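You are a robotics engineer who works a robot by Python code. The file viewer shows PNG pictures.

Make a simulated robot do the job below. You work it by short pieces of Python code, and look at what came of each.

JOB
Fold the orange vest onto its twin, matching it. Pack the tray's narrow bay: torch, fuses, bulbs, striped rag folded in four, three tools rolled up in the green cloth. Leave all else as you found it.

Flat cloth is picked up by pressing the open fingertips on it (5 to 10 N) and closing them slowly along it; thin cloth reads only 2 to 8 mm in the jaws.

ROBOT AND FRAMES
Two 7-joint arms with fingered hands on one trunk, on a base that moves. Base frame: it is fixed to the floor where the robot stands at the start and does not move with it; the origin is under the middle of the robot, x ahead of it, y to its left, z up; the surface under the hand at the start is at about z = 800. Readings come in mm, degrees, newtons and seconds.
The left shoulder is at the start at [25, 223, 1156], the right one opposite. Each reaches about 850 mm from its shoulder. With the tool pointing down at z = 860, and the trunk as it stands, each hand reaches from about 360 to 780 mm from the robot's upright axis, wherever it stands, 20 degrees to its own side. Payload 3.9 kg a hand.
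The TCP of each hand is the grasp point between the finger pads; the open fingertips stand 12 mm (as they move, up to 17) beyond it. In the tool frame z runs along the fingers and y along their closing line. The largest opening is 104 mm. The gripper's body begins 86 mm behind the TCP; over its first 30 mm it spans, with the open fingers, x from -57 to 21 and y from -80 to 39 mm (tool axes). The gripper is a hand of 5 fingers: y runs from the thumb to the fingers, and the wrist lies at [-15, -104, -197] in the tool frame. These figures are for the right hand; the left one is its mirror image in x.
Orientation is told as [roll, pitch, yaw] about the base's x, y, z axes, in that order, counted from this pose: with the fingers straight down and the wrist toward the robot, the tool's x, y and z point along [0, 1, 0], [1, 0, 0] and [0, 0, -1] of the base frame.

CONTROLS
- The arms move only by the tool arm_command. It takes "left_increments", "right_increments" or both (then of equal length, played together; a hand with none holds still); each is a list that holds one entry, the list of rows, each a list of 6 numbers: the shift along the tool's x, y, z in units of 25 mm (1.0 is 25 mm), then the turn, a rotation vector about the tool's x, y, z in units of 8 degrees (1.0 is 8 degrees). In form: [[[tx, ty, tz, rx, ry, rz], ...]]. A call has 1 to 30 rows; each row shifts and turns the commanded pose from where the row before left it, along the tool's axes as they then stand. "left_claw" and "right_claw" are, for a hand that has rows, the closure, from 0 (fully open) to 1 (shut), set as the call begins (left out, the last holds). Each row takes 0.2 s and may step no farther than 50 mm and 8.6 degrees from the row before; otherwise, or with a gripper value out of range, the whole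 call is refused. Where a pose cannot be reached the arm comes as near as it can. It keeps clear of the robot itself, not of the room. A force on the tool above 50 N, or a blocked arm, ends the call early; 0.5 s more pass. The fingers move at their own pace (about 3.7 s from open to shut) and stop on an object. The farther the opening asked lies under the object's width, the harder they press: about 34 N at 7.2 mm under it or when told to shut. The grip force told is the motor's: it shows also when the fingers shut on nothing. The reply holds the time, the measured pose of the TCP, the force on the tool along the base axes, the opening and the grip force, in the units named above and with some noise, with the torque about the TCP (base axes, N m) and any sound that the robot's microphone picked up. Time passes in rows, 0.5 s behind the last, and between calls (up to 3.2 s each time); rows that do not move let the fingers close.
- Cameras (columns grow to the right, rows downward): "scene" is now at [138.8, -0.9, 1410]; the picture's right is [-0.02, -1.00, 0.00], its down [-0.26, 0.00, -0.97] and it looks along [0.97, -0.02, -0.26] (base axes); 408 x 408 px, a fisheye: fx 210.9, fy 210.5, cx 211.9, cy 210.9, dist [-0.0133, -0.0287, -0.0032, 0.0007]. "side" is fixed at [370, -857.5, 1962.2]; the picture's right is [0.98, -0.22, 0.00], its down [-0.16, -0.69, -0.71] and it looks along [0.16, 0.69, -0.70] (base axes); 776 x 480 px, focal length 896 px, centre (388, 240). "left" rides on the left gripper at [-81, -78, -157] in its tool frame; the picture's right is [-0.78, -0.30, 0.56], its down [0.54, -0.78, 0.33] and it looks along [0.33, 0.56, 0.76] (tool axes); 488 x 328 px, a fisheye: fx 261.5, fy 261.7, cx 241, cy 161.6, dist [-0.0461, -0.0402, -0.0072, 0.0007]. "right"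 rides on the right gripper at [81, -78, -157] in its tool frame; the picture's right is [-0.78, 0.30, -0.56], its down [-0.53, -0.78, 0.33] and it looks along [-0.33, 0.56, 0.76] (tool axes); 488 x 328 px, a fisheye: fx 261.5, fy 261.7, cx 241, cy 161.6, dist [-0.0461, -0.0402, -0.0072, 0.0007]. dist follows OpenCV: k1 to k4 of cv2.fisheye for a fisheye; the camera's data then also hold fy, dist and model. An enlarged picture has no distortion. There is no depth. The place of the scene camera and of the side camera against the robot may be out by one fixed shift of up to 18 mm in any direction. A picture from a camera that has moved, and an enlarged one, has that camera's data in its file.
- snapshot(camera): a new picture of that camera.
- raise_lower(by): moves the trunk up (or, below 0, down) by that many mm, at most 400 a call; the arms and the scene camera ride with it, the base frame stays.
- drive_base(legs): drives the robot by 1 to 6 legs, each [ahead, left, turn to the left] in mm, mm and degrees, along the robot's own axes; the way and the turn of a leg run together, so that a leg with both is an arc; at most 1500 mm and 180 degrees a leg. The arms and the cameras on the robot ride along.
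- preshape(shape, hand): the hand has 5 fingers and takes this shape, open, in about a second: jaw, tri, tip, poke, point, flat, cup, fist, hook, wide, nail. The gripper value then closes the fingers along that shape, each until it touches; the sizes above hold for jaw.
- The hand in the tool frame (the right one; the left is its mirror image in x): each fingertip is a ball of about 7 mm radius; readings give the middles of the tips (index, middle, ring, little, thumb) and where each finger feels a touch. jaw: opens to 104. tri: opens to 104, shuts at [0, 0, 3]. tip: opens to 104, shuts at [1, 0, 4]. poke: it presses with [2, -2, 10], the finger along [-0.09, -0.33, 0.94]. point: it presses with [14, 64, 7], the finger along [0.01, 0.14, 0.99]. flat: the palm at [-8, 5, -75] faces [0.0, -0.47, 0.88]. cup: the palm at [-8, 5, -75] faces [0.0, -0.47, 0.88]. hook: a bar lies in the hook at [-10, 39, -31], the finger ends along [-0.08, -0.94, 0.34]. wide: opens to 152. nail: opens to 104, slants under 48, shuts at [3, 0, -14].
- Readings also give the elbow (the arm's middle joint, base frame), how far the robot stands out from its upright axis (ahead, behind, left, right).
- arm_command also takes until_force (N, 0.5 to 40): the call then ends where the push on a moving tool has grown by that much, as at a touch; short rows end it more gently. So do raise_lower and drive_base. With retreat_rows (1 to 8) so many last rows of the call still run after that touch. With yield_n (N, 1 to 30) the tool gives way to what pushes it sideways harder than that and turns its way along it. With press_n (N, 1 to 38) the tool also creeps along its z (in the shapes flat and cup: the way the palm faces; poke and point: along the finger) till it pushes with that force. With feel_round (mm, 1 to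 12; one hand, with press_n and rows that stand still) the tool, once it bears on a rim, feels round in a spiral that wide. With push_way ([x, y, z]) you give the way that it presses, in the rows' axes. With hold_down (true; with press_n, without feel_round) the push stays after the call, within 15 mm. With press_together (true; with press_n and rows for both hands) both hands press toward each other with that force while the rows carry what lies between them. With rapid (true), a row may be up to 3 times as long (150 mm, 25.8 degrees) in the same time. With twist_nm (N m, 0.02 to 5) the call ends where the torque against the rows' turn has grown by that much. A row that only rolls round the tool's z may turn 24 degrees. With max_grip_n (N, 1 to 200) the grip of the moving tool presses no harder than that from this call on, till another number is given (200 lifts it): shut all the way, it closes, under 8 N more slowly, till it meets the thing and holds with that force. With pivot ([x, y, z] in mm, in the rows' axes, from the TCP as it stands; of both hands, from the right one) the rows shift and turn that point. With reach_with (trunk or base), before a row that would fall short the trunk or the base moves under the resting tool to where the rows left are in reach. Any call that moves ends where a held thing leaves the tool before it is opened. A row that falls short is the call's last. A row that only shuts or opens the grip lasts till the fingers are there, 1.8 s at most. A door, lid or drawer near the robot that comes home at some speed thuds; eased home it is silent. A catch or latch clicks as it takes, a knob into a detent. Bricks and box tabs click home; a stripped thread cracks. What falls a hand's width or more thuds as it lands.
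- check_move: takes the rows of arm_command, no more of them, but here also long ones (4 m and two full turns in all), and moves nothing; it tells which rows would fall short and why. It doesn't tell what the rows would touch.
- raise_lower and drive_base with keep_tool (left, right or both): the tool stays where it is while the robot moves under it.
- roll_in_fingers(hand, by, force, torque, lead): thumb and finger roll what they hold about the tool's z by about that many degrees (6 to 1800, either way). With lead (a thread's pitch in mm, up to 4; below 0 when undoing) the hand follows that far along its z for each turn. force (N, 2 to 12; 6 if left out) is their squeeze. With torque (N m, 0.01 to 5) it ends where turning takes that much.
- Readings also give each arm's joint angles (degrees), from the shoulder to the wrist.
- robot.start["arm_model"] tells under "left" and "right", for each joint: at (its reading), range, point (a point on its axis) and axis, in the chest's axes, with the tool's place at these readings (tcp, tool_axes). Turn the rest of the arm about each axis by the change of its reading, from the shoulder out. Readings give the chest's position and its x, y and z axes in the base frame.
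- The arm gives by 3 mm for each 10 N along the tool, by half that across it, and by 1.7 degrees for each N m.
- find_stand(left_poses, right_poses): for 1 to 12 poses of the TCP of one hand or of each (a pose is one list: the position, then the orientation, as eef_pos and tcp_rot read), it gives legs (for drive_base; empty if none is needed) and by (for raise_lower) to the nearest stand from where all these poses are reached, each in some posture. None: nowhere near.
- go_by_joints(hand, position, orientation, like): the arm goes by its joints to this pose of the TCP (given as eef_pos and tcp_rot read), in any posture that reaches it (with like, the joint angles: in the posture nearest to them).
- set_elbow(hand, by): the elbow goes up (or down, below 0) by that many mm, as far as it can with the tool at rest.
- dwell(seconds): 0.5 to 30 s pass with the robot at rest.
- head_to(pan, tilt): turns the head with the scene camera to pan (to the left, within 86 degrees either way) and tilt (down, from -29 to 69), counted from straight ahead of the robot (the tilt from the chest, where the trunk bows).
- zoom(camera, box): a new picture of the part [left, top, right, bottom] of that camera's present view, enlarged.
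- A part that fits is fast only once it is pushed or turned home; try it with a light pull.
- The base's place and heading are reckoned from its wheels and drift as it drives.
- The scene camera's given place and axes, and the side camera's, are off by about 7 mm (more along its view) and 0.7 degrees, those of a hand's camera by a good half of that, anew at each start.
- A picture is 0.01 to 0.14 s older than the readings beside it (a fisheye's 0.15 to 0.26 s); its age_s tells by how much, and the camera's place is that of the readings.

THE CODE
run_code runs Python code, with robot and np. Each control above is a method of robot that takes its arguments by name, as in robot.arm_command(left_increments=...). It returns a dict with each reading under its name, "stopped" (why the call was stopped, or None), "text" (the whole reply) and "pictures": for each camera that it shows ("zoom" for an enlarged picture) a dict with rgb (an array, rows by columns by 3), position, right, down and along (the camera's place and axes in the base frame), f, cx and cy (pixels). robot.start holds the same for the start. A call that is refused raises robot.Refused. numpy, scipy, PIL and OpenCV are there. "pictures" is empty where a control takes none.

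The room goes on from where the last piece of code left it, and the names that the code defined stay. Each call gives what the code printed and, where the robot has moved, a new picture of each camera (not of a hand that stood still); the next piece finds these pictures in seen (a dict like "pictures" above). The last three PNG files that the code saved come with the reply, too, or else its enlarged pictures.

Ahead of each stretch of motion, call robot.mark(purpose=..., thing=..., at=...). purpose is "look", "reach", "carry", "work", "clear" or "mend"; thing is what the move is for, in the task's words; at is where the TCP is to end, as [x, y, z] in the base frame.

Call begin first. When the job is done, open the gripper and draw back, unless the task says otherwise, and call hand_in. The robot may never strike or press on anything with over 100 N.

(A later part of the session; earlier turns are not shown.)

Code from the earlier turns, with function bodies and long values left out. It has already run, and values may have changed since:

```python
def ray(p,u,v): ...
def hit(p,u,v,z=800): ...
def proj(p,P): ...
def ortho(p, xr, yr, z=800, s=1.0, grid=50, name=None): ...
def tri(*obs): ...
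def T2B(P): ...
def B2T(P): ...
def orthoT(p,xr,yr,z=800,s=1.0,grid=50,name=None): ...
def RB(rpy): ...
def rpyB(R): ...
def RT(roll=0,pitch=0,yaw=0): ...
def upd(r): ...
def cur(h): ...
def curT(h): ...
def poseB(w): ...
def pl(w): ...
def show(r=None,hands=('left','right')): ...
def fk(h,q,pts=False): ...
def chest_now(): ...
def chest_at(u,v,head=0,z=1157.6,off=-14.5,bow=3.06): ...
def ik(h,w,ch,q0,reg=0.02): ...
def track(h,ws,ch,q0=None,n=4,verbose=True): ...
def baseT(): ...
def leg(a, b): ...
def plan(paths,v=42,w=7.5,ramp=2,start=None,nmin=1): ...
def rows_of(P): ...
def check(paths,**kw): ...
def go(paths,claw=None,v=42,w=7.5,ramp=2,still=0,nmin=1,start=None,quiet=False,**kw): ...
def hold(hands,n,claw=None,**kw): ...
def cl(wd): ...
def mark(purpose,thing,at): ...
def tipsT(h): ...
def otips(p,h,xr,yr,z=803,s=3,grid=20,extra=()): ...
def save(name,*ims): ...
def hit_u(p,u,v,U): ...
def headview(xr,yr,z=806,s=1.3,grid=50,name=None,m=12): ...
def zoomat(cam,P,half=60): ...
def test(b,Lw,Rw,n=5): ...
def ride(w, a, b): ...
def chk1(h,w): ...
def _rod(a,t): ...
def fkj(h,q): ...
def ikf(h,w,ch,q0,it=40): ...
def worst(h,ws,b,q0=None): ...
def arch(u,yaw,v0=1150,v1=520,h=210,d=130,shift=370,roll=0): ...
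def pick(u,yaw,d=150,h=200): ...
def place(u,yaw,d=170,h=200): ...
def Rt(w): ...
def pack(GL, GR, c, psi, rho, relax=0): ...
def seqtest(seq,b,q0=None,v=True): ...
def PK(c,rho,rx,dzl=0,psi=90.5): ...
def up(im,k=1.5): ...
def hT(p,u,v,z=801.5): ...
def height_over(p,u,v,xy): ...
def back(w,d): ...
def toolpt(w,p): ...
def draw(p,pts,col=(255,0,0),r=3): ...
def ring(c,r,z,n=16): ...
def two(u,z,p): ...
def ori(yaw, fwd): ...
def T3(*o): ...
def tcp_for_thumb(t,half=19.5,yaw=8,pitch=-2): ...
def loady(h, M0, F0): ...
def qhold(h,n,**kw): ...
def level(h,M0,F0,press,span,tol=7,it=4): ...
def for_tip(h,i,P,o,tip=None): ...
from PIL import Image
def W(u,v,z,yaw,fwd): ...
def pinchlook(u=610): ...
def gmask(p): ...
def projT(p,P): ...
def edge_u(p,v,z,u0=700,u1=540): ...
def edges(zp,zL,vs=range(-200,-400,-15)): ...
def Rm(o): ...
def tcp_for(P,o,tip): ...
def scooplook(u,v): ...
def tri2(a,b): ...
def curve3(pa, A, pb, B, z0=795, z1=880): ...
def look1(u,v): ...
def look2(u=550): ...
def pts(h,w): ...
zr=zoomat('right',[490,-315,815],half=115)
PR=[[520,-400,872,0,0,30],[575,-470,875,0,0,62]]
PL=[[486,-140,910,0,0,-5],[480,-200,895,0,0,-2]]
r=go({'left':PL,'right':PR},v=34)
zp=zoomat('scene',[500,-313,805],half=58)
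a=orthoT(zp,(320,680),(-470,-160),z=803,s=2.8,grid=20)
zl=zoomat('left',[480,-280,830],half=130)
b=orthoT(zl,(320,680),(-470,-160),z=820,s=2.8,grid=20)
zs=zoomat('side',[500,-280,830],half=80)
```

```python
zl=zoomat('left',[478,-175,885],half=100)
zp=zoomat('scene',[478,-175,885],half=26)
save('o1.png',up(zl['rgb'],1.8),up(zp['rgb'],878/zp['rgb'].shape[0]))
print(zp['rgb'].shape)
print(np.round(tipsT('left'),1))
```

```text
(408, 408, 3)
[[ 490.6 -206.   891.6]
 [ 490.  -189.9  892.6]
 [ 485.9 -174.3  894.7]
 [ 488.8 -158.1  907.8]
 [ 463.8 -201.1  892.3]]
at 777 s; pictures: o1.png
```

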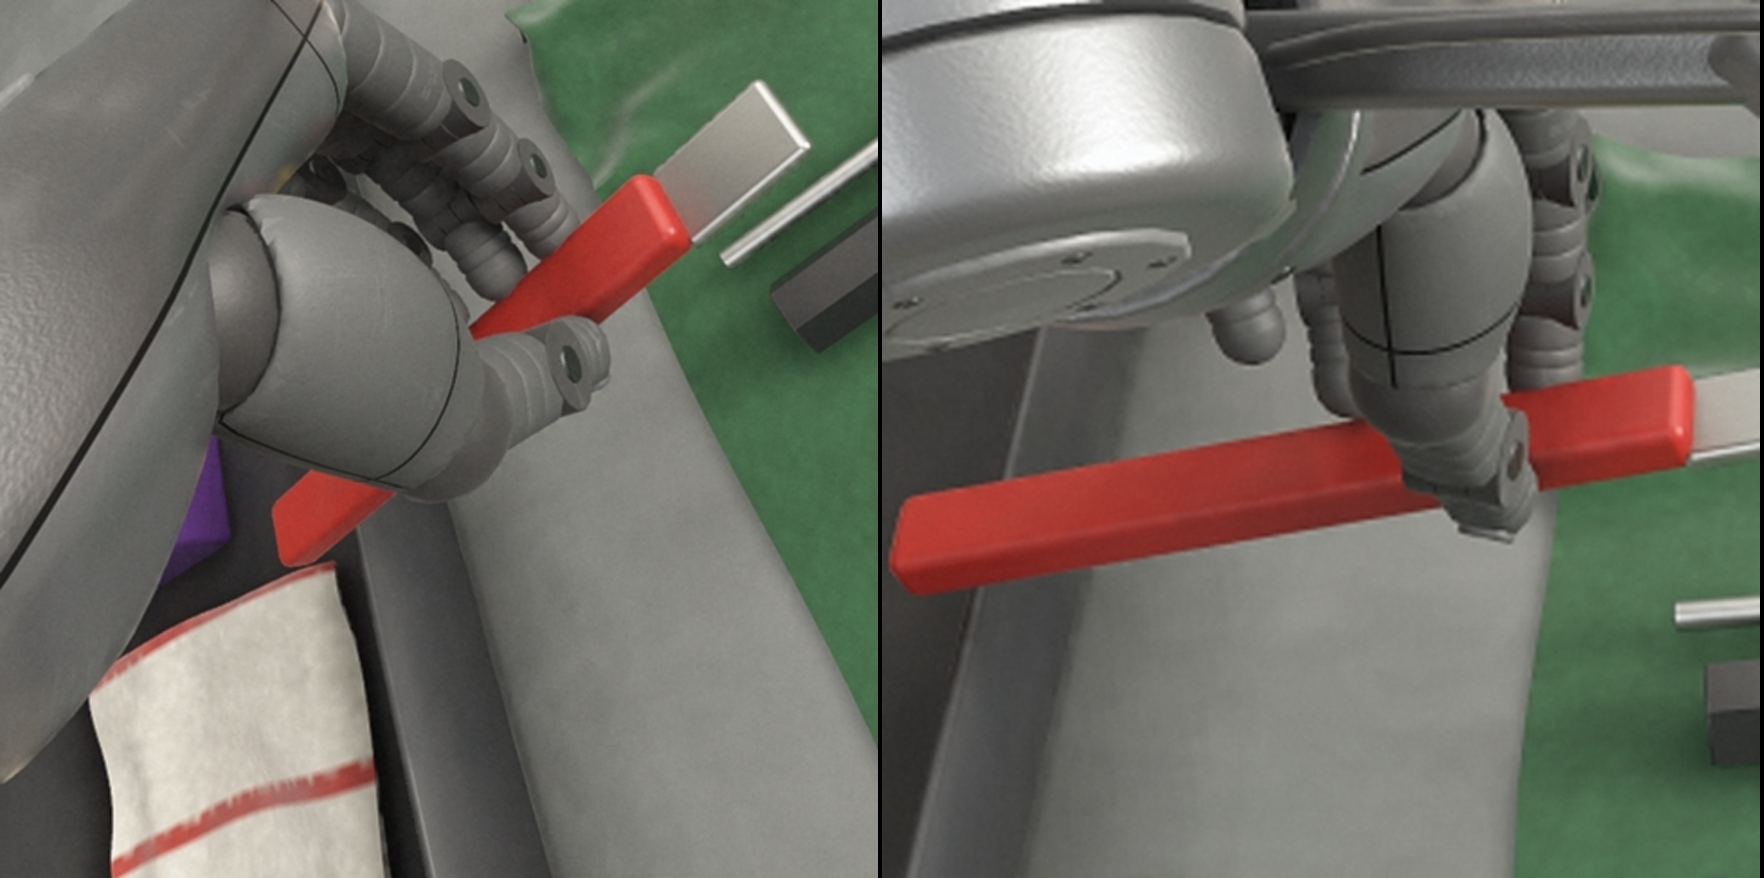

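```python
k=878/408
print('end far',T3((zl,640/1.8,180/1.8),(zp,(1678-882)/k,370/k)))
print('end near',T3((zl,675/1.8,240/1.8),(zp,(1678-882)/k,432/k)))
print('butt far',T3((zl,275/1.8,508/1.8),(zp,(907-882)/k,500/k)))
print('butt near',T3((zl,283/1.8,560/1.8),(zp,(893-882)/k,560/k)))
for z in (900,895,890,885,880,875,870):
    print(z,hT(zl,657/1.8,210/1.8,z),hT(zl,279/1.8,534/1.8,z))
```

```text
end far (array([ 483.4, -234.8,  900.5]), array([0.9, 0.9]))
end near (array([ 466.1, -236.7,  904.6]), array([0.9, 0.9]))
butt far (array([476.3, -92. , 873.6]), array([0.1, 0.1]))
butt near (array([462.2, -92.8, 874.4]), array([0., 0.]))
900 [ 475.4 -235.8  900. ] [ 458.9 -119.5  900. ]
895 [ 477.9 -234.4  895. ] [ 460.9 -114.3  895. ]
890 [ 480.4 -233.   890. ] [ 462.8 -109.1  890. ]
885 [ 482.9 -231.6  885. ] [ 464.8 -103.9  885. ]
880 [ 485.3 -230.2  880. ] [466.7 -98.7 880. ]
875 [ 487.8 -228.8  875. ] [468.7 -93.5 875. ]
870 [ 490.3 -227.4  870. ] [470.7 -88.3 870. ]
at 777 s; pictures: none, as the robot has not moved
```

```python
PL=[[482,-300,872,8,-2,-0.5],[483,-336,845,8,-3,-0.3]]
r=go({'left':PL},v=26,w=4)
zl=zoomat('left',[478,-315,825],half=125)
zr=zoomat('right',[478,-315,825],half=50)
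zp=zoomat('scene',[478,-315,825],half=32)
a=otips(zl,'left',(430,550),(-430,-200),z=828,s=4)
save('o1.png',a)
save('o2.png',up(zr['rgb'],1.8),up(zp['rgb'],878/408))
```

```text
L [ 483.6 -336.   844.5    8.3   -2.9   -0.2] F [ 0.4 -0.1 -0.3] w 8.7 g 20.1 q [70, 12, -86, 99, 27, -96, 81]
t 779.7 base [  11.6 -314.5] -0.2 chest [  -7.8 -316.  1160.6] trunk [-275.0, 116.0]
at 780 s; pictures: scene, left, side, o1.png, o2.png
```

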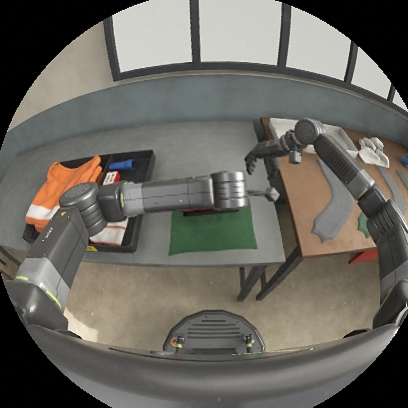

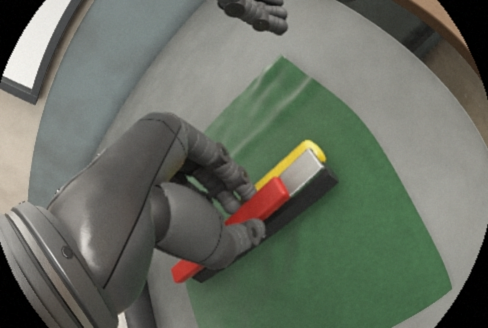

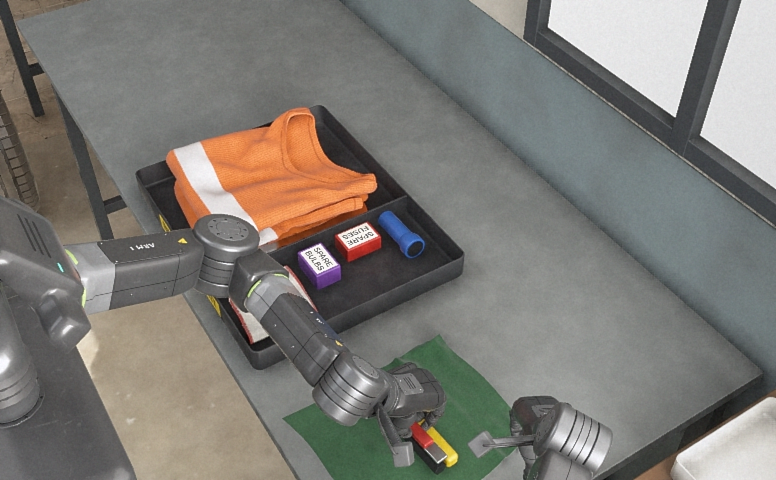

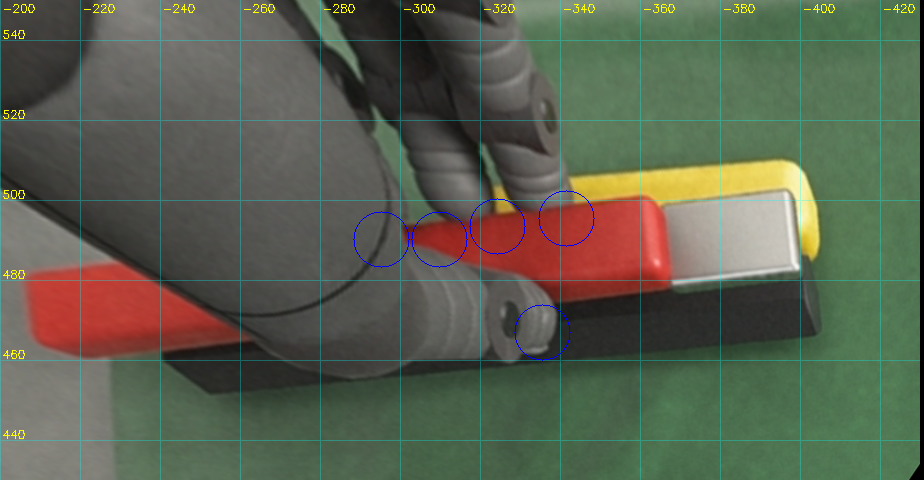

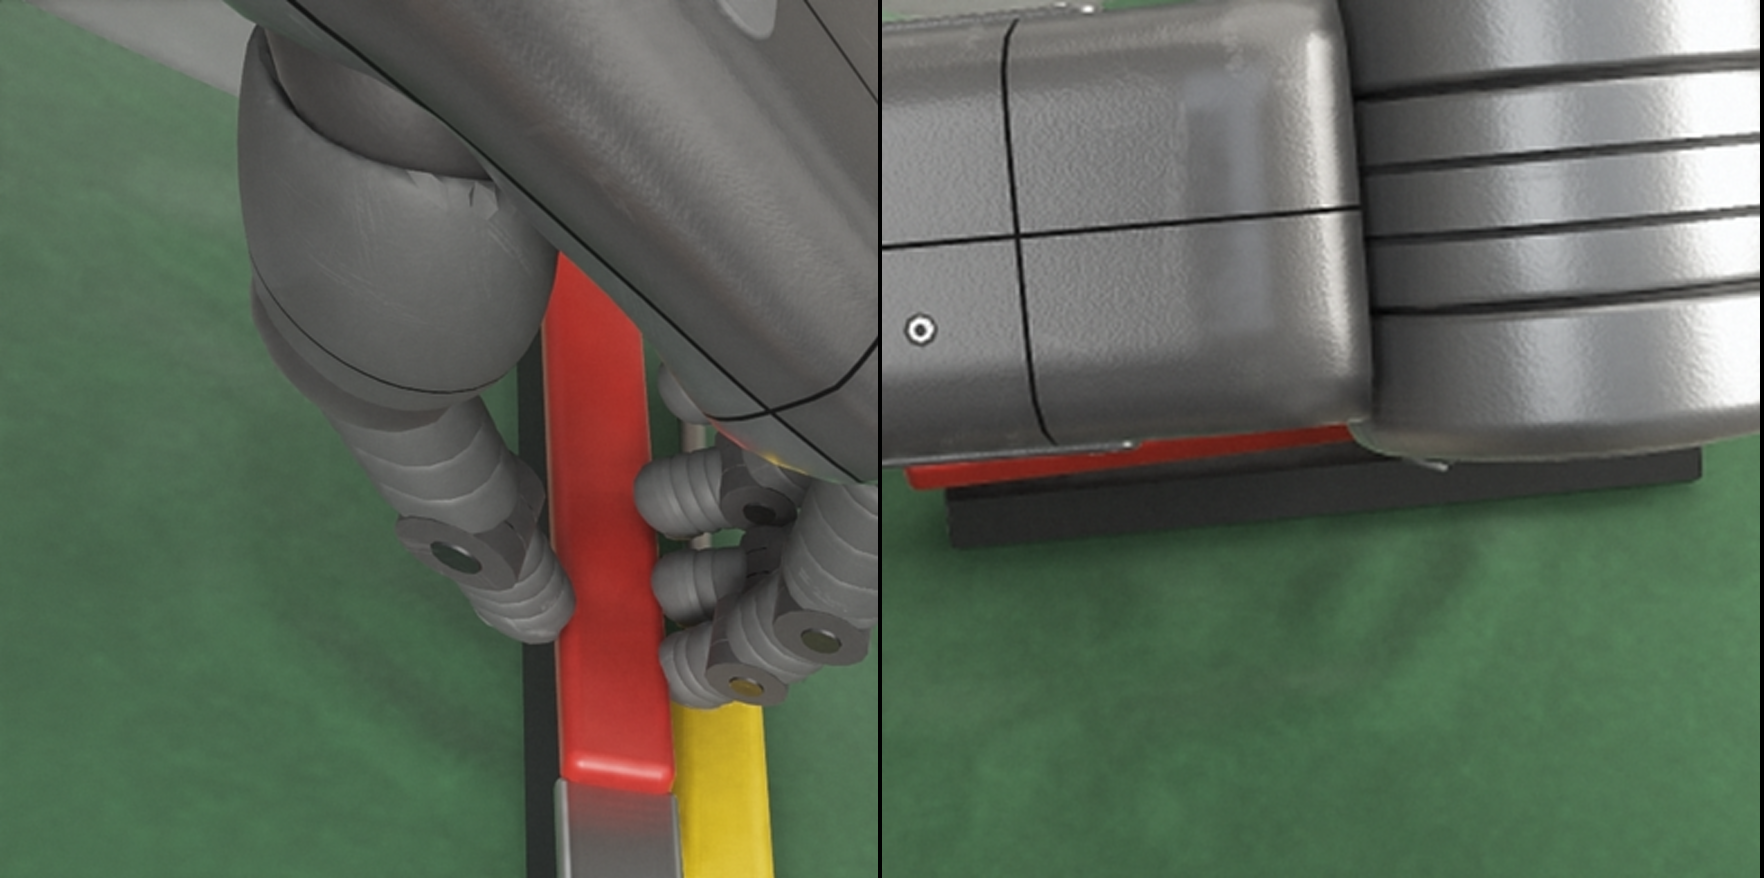

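```python
zr2=zoomat('right',[480,-335,825],half=62)
a=orthoT(zr2,(450,530),(-420,-260),z=810.5,s=6,grid=10)
b=orthoT(zr2,(450,530),(-420,-260),z=838,s=6,grid=10)
Image.fromarray(np.vstack([a,b])).save('o1.png')
print(B2T(zr2['position']))
```

```text
[ 466.7 -501.2 1032. ]
at 780 s; pictures: o1.png
```

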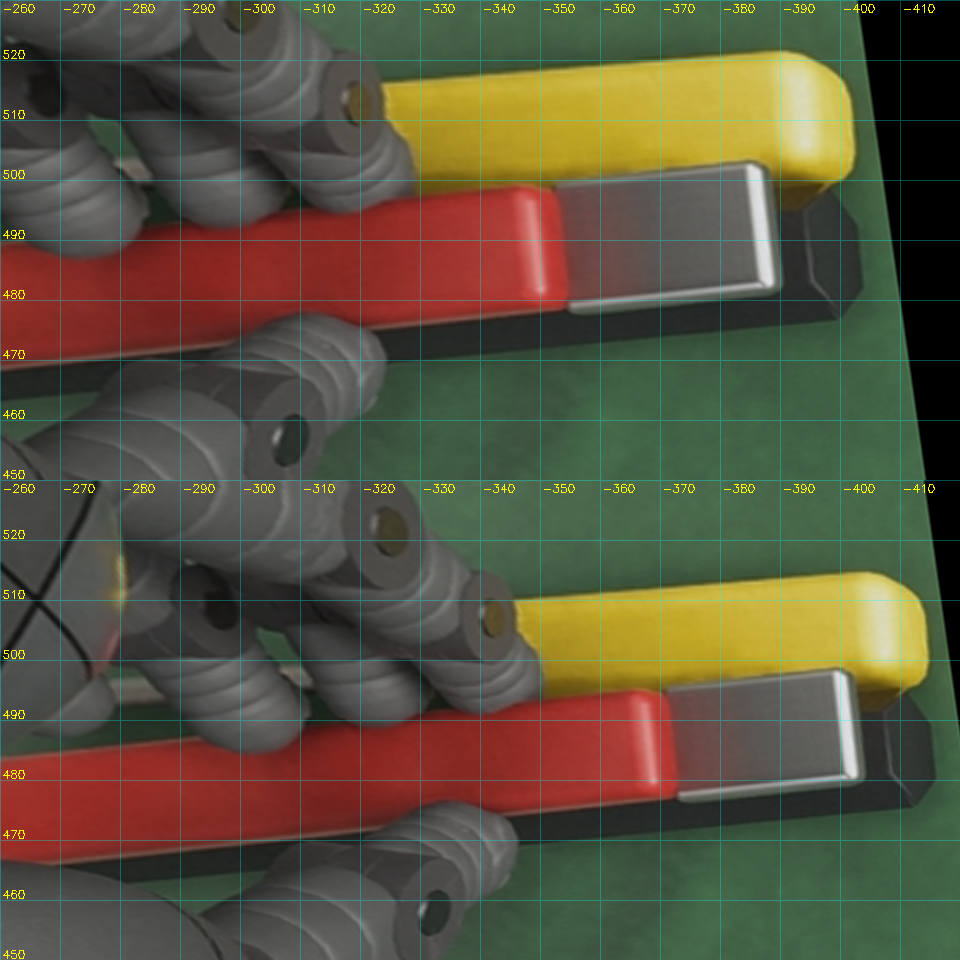

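```python
r=go({'left':[[483,-340,838,8,-3,-0.4]]},v=6,ramp=0)
r=go({'left':[[483,-340,829,8,-3,-0.4]]},v=2.5,ramp=0,until_force=1.8)
zr2=zoomat('right',[480,-335,825],half=62)
zl=zoomat('left',[478,-315,825],half=125)
zp=zoomat('scene',[478,-315,825],half=32)
save('o1.png',up(zr2['rgb'],1.8),up(zl['rgb'],1.8))
save('o2.png',up(zp['rgb'],2.2))
```

```text
L [ 483.6 -339.7  838.5    7.8   -3.3   -0.1] F [ 0.5 -0.5 -0.4] w 8.7 g 20.5 q [69, 11, -87, 98, 26, -95, 82]
t 780.4 base [  11.6 -314.5] -0.1 chest [  -7.8 -316.  1160.6] trunk [-275.0, 116.0]
STOPPED: stopped in row 4 (left hand): the force on the tool changed by as much as was asked; the commanded pose now lies on the row's line, as far along as the tool got
L [ 483.6 -339.7  834.1    8.    -3.3   -0.6] F [ 0.3 -0.2  1.4] w 8.7 g 20.4 q [69, 11, -87, 98, 25, -94, 81]
t 781.7 base [  11.6 -314.5] -0.1 chest [  -7.9 -316.  1160.5] trunk [-275.0, 116.0]
at 782 s; pictures: scene, left, side, o1.png, o2.png
```

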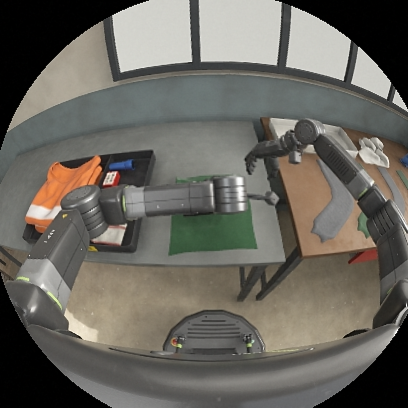

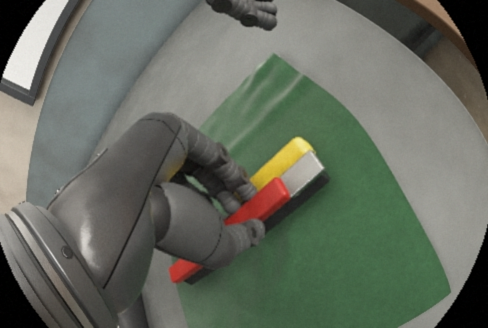

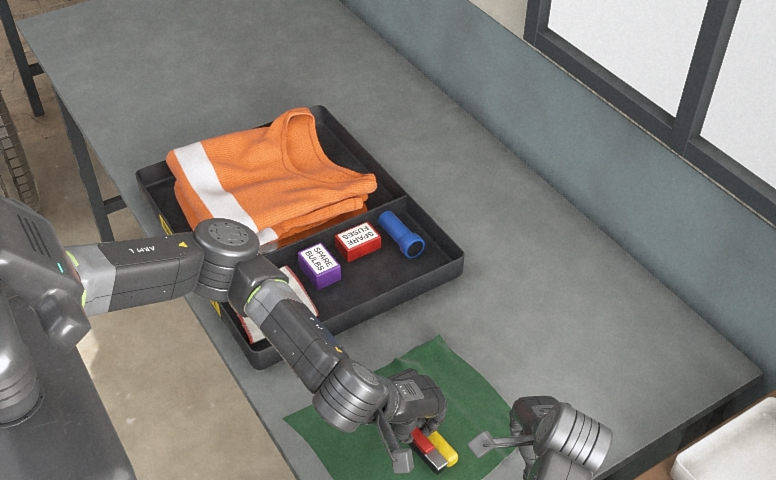

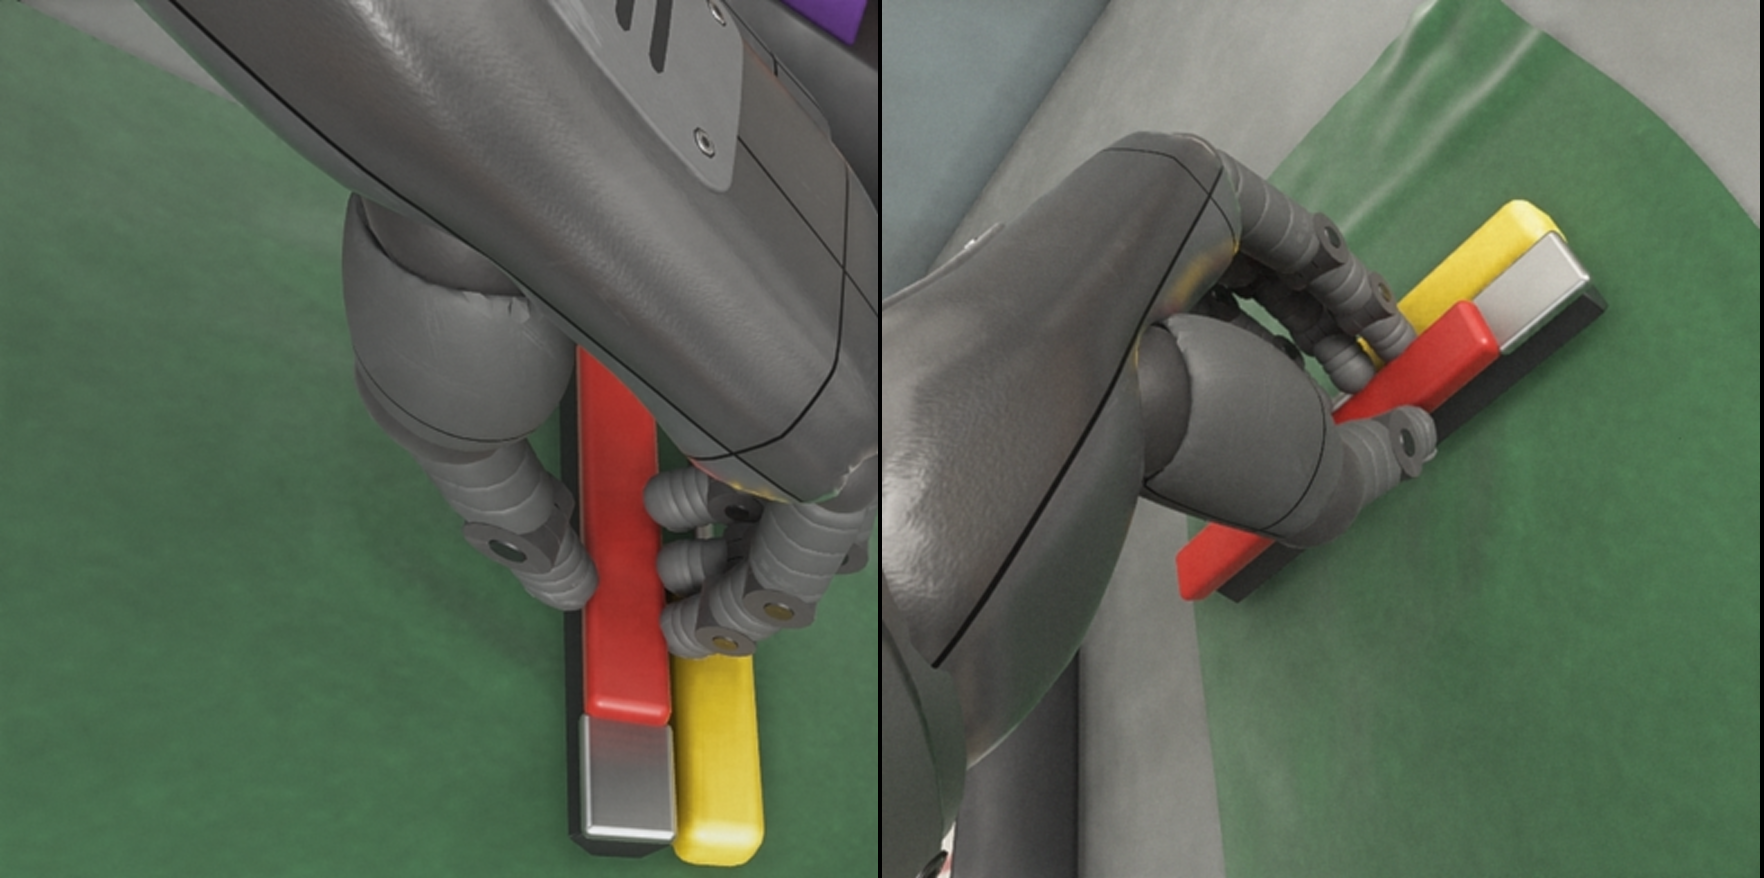

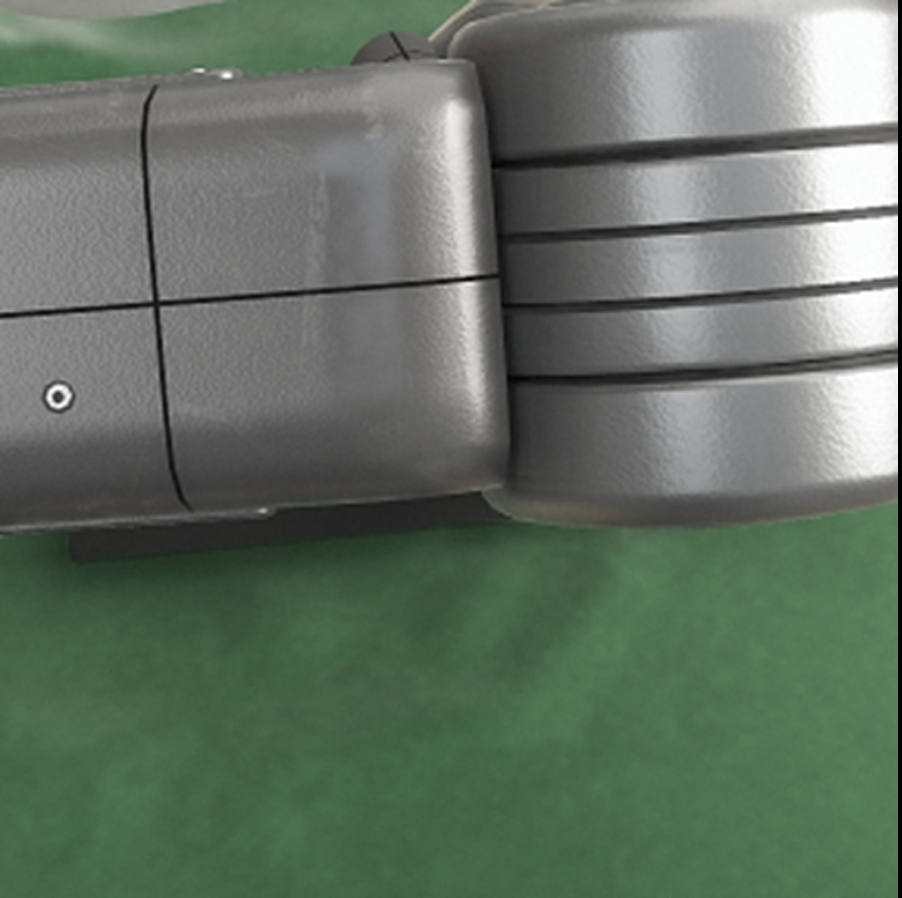

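```python
mark('clear','red knife',[560,-190,870])
r=hold(['left'],2,claw={'left':cl(24)},max_grip_n=200); print(r['stopped'],r['left_gripper_width'])
r=go({'left':[[483.5,-340,858,6,-2,-0.4]]},v=10,ramp=1)
zr2=zoomat('right',[480,-335,825],half=62)
zl=zoomat('left',[478,-315,825],half=125)
save('o1.png',up(zr2['rgb'],1.8),up(zl['rgb'],1.8))
```

```text
L [ 483.4 -339.5  834.     7.9   -3.3   -0.6] F [ 0.3 -0.2  0.4] w 23.7 g 0.1 q [69, 11, -87, 98, 25, -94, 81]
t 783.1 base [  11.7 -314.6] -0.2 chest [  -7.9 -315.9 1160.6] trunk [-275.0, 116.0]
None 23.7
L [ 483.3 -339.8  858.1    6.2   -1.7   -0.6] F [ 0.4 -0.1  0.2] w 23.2 g 0.0 q [70, 12, -84, 100, 29, -96, 80]
t 784.3 base [  11.6 -314.5] -0.2 chest [  -7.9 -315.9 1160.6] trunk [-275.0, 116.0]
at 784 s; pictures: scene, left, side, o1.png
```

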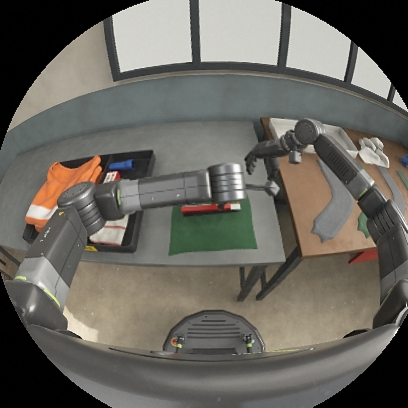

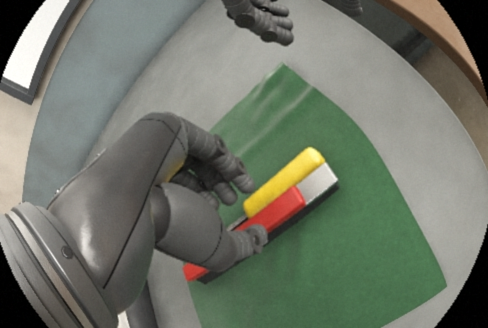

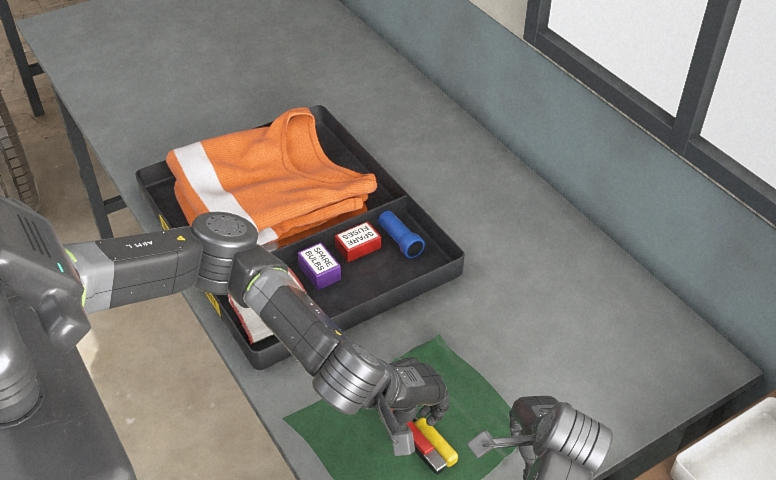

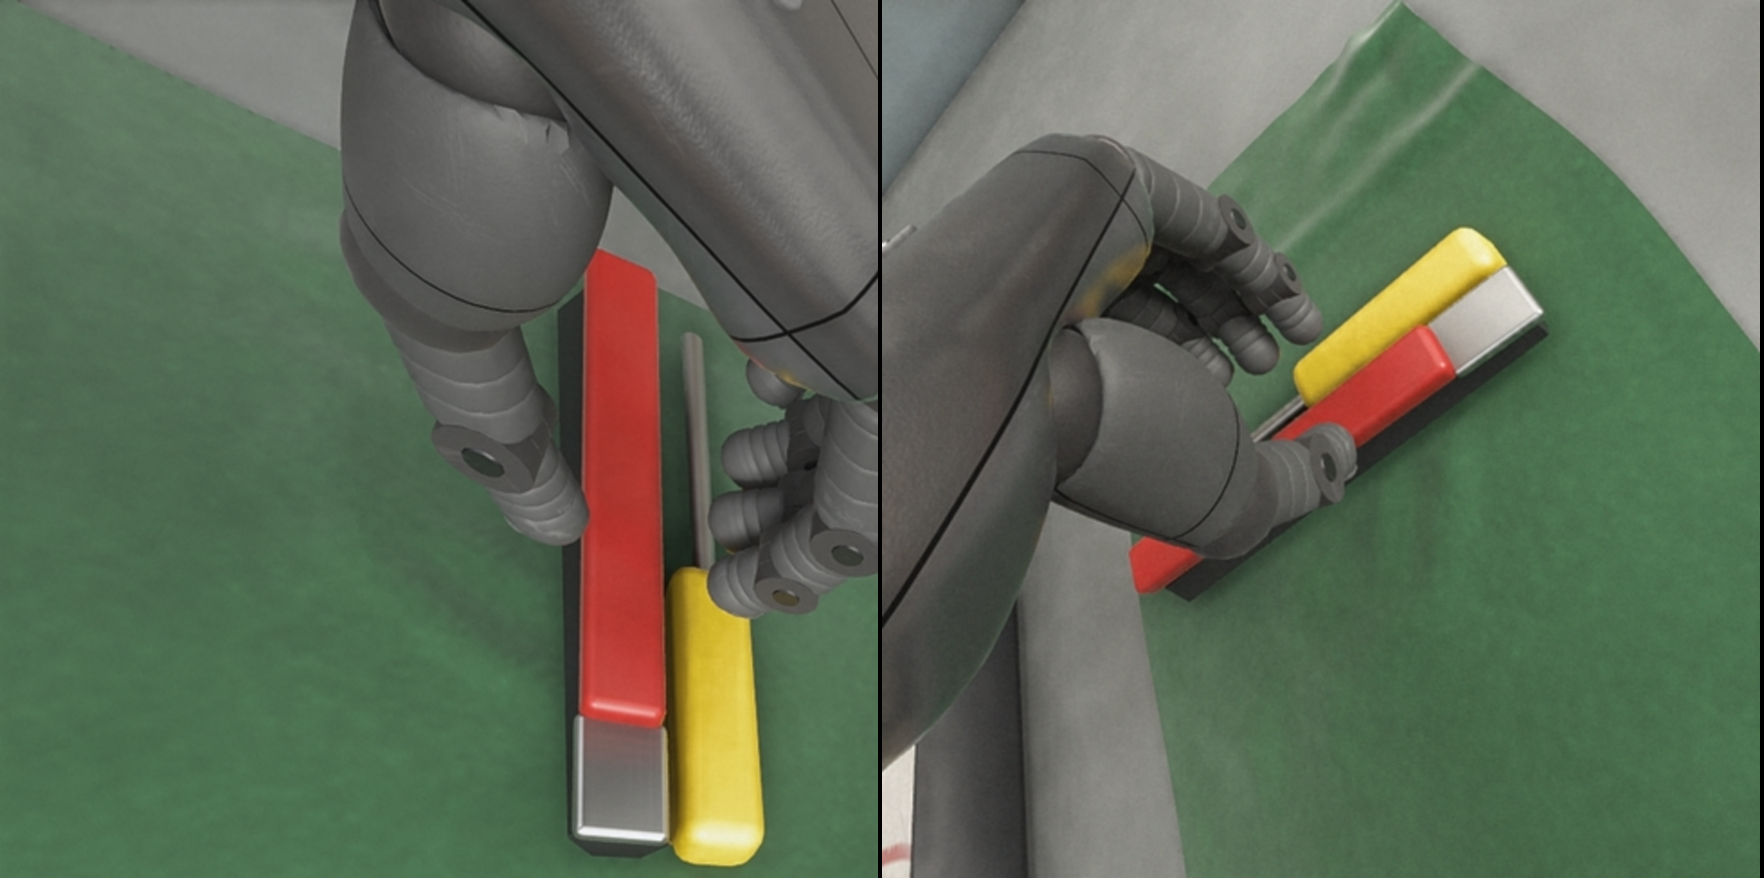

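```python
print(curT('left'),curT('right'),baseT())
for ub in (50,70):
    ch=chest_at(ub,-314.5,0)
    print('base',ub)
    track('left',[[560,-250,870,0,0,-40],W(608,-215,812,-85,0),W(570,-215,880,-85,15),W(500,-215,890,-85,35),W(440,-215,835,-85,45)],ch)
    track('right',[W(610,-440,870,75,0),W(631,-402,812,90,0),W(592,-402,880,90,15),W(520,-402,890,90,35),W(460,-402,835,90,45)],ch)
print(pts('left',W(440,-215,835,-85,45)),pts('right',W(460,-402,835,90,45)))
print(robot.start['arm_model']['left'])
```

```text
[ 483.3 -339.8  858.1    6.2   -1.7   -0.6] [ 574.8 -471.   874.6    0.2   -0.1   61.9] [  11.6 -314.5   -0.2]
base 50
l [ 560. -250.  870.    0.    0.  -40.] err 0 0 [ 70  36 -75 101  57 -60  25] elbow [ 330.   85. 1052.] wrist [ 490. -171. 1067.]
l [ 608. -215.  812.    0.    0.  -85.] err 0 0 [ 67  26 -67  63  96 -67 -60] elbow [ 349.   35. 1030.] wrist [ 614. -110. 1009.]
l [ 570.  -215.   880.    14.9   -1.3  -85.2] err 0 0 [ 66  40 -67  94  84 -58 -45] elbow [ 312.  105. 1045.] wrist [ 525. -110. 1072.]
l [ 500.  -215.   890.    34.9   -2.9  -85.9] err 0 0 [ 54  52 -65 124  51 -47 -27] elbow [ 247.  155. 1029.] wrist [ 392. -110. 1055.]
l [ 440.  -215.   835.    44.9   -3.5  -86.5] err 0 0 [ 32  55 -63 132  17 -40 -17] elbow [180. 166. 985.] wrist [ 305. -110.  979.]
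r [ 610. -440.  870.    0.    0.   75.] err 0 0 [ 65  31 -57  73  87 -71 -44] elbow [ 335. -693. 1030.] wrist [ 597. -545. 1067.]
r [ 631. -402.  812.    0.    0.   90.] err 0 0 [ 67  17 -58  48  91 -75 -70] elbow [ 364. -618. 1024.] wrist [ 646. -507. 1009.]
r [ 592. -402.  880.  -15.    0.   90.] err 0 0 [ 63  32 -57  86  82 -67 -54] elbow [ 327. -698. 1020.] wrist [ 555. -507. 1074.]
r [ 520. -402.  890.  -35.    0.   90.] err 0 0 [ 50  45 -56 118  56 -55 -39] elbow [ 261. -757.  997.] wrist [ 419. -507. 1060.]
r [ 460. -402.  835.  -45.    0.   90.] err 0 0 [ 31  49 -57 129  28 -45 -33] elbow [ 191. -774.  958.] wrist [ 331. -507.  985.]
base 70
l [ 560. -250.  870.    0.    0.  -40.] err 0 0 [ 70  38 -77 106  55 -60  29] elbow [ 344.   94. 1055.] wrist [ 490. -171. 1067.]
l [ 608. -215.  812.    0.    0.  -85.] err 0 0 [ 66  30 -70  70  97 -64 -56] elbow [ 360.   54. 1031.] wrist [ 614. -110. 1009.]
l [ 570.  -215.   880.    14.9   -1.3  -85.2] err 0 0 [ 67  43 -69  99  83 -56 -41] elbow [ 324.  117. 1051.] wrist [ 525. -110. 1072.]
l [ 500.  -215.   890.    34.9   -2.9  -85.9] err 0 0 [ 54  54 -67 128  48 -47 -23] elbow [ 260.  163. 1035.] wrist [ 392. -110. 1055.]
l [ 440.  -215.   835.    44.9   -3.5  -86.5] err 0 0 [ 31  57 -66 136  12 -41 -13] elbow [194. 172. 990.] wrist [ 305. -110.  979.]
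r [ 610. -440.  870.    0.    0.   75.] err 0 0 [ 63  34 -57  79  87 -71 -41] elbow [ 345. -707. 1026.] wrist [ 597. -545. 1067.]
r [ 631. -402.  812.    0.    0.   90.] err 0 0 [ 64  21 -59  57  90 -74 -66] elbow [ 373. -639. 1015.] wrist [ 646. -507. 1009.]
r [ 592. -402.  880.  -15.    0.   90.] err 0 0 [ 61  34 -58  91  81 -66 -50] elbow [ 338. -710. 1018.] wrist [ 555. -507. 1074.]
r [ 520. -402.  890.  -35.    0.   90.] err 0 0 [ 49  46 -57 122  54 -55 -36] elbow [ 273. -764.  998.] wrist [ 419. -507. 1060.]
r [ 460. -402.  835.  -45.    0.   90.] err 0 0 [ 29  50 -58 132  24 -46 -30] elbow [ 201. -779.  959.] wrist [ 331. -507.  985.]
{'cam': [267, -144, 884], 'wrist': [305, -110, 978], 'thumb': [390, -155, 877], 'knuck': [386, -256, 880], 'little': [435, -246, 915]} {'cam': [292, -480, 889], 'wrist': [331, -506, 985], 'thumb': [414, -462, 881], 'knuck': [403, -362, 877], 'little': [453, -367, 913]}
{'at': [30.12, 49.37, 6.67, 110.4, 50.32, -98.43, 11.15], 'range': [[-66.0, 170.0], [-23.0, 147.0], [-147.0, 147.0], [2.0, 144.0], [-164.0, 164.0], [-115.0, 115.0], [-172.0, 172.0]], 'point': [[38.8, 152.2, 0.8], [38.8, 221.7, 0.8], [71.0, 296.3, -54.4], [162.3, 472.0, -171.8], [236.9, 468.0, -107.1], [370.4, 428.0, 44.1], [405.8, 428.1, 1.9]], 'axis': [[0.0001, -1.0, -0.0012], [0.8645, -0.0005, 0.5027], [-0.3273, -0.7596, 0.562], [0.4793, -0.6461, -0.594], [-0.6491, 0.1945, -0.7354], [-0.1486, -0.9806, -0.1282], [-0.6428, -0.0027, 0.766]], 'slides': [False, False, False, False, False, False, False], 'tcp': [485.0, 413.7, -147.5], 'tool_axes': [[0.0005, 1.0, 0.004], [0.9986, -0.0007, 0.0524], [0.0524, 0.0039, -0.9986]]}
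at 784 s; pictures: none, as the robot has not moved
```

```python
mark('reach','green cloth, far corners',[608,-215,845])
r=upd(robot.drive_base(legs=[[44,0,0]])); show(r)
PL=[[565,-270,872,0,0,-40],[604,-212,846,0,0,-85]]
PR=[[622,-445,868,0,0,76],[630,-405,846,0,0,90]]
c=check({'left':PL,'right':PR})
r=go({'left':PL,'right':PR},claw={'left':cl(44),'right':cl(44)},v=30)
zl=zoomat('left',[605,-215,806],half=75); zr=zoomat('right',[630,-402,806],half=75)
a=otips(zl,'left',(550,670),(-280,-150),z=803,s=6,grid=10)
b=otips(zr,'right',(570,690),(-470,-340),z=803,s=6,grid=10)
save('o1.png',a,b)
save('o2.png',up(zl['rgb'],1.7),up(zr['rgb'],1.7))
zs=zoomat('side',[590,-290,815],half=70)
Image.fromarray(zs['rgb']).resize((1164,720),Image.LANCZOS).save('o3.png')
```

```text
L [ 527.6 -340.9  858.7    6.2   -1.7   -0.6] F [ 0.5 -0.4  0.3] w 23.2 g 0.0 q [70, 12, -84, 100, 29, -96, 80]
R [ 619.  -471.8  875.1    0.1   -0.1   61.8] F [-0.4  0.   0.2] w 47.8 g 0.0 q [64, 36, -56, 78, 82, -67, -32]
t 785.9 base [  51.  -309.7] -0.3 chest [  36.6 -316.4 1160.6] trunk [-275.0, 116.0]
14 rows; every row is in reach
left fingertips at the last pose, as now bent (base frame): [[643.0, -29.0, 842.0], [659.0, -22.0, 842.0], [673.0, -17.0, 846.0], [688.0, -11.0, 858.0], [633.0, 9.0, 843.0]]
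right fingertips at the last pose, as now bent (base frame): [[711.0, -155.0, 842.0], [727.0, -150.0, 842.0], [743.0, -144.0, 846.0], [756.0, -138.0, 858.0], [736.0, -213.0, 843.0]]
L [ 603.9 -211.4  846.     0.    -0.2  -85. ] F [ 0.4 -0.3  0. ] w 43.5 g 0.0 q [72, 30, -73, 68, 101, -65, -57]
R [ 630.2 -404.5  845.5    0.2    0.    89.9] F [-0.1 -0.3  0.2] w 44.6 g 0.1 q [68, 18, -58, 53, 91, -77, -66]
t 789.1 base [  50.8 -309.7] -0.3 chest [  37.2 -314.9 1161.4] trunk [-275.0, 116.0]
at 789 s; pictures: scene, right, left, side, o1.png, o2.png, o3.png
```

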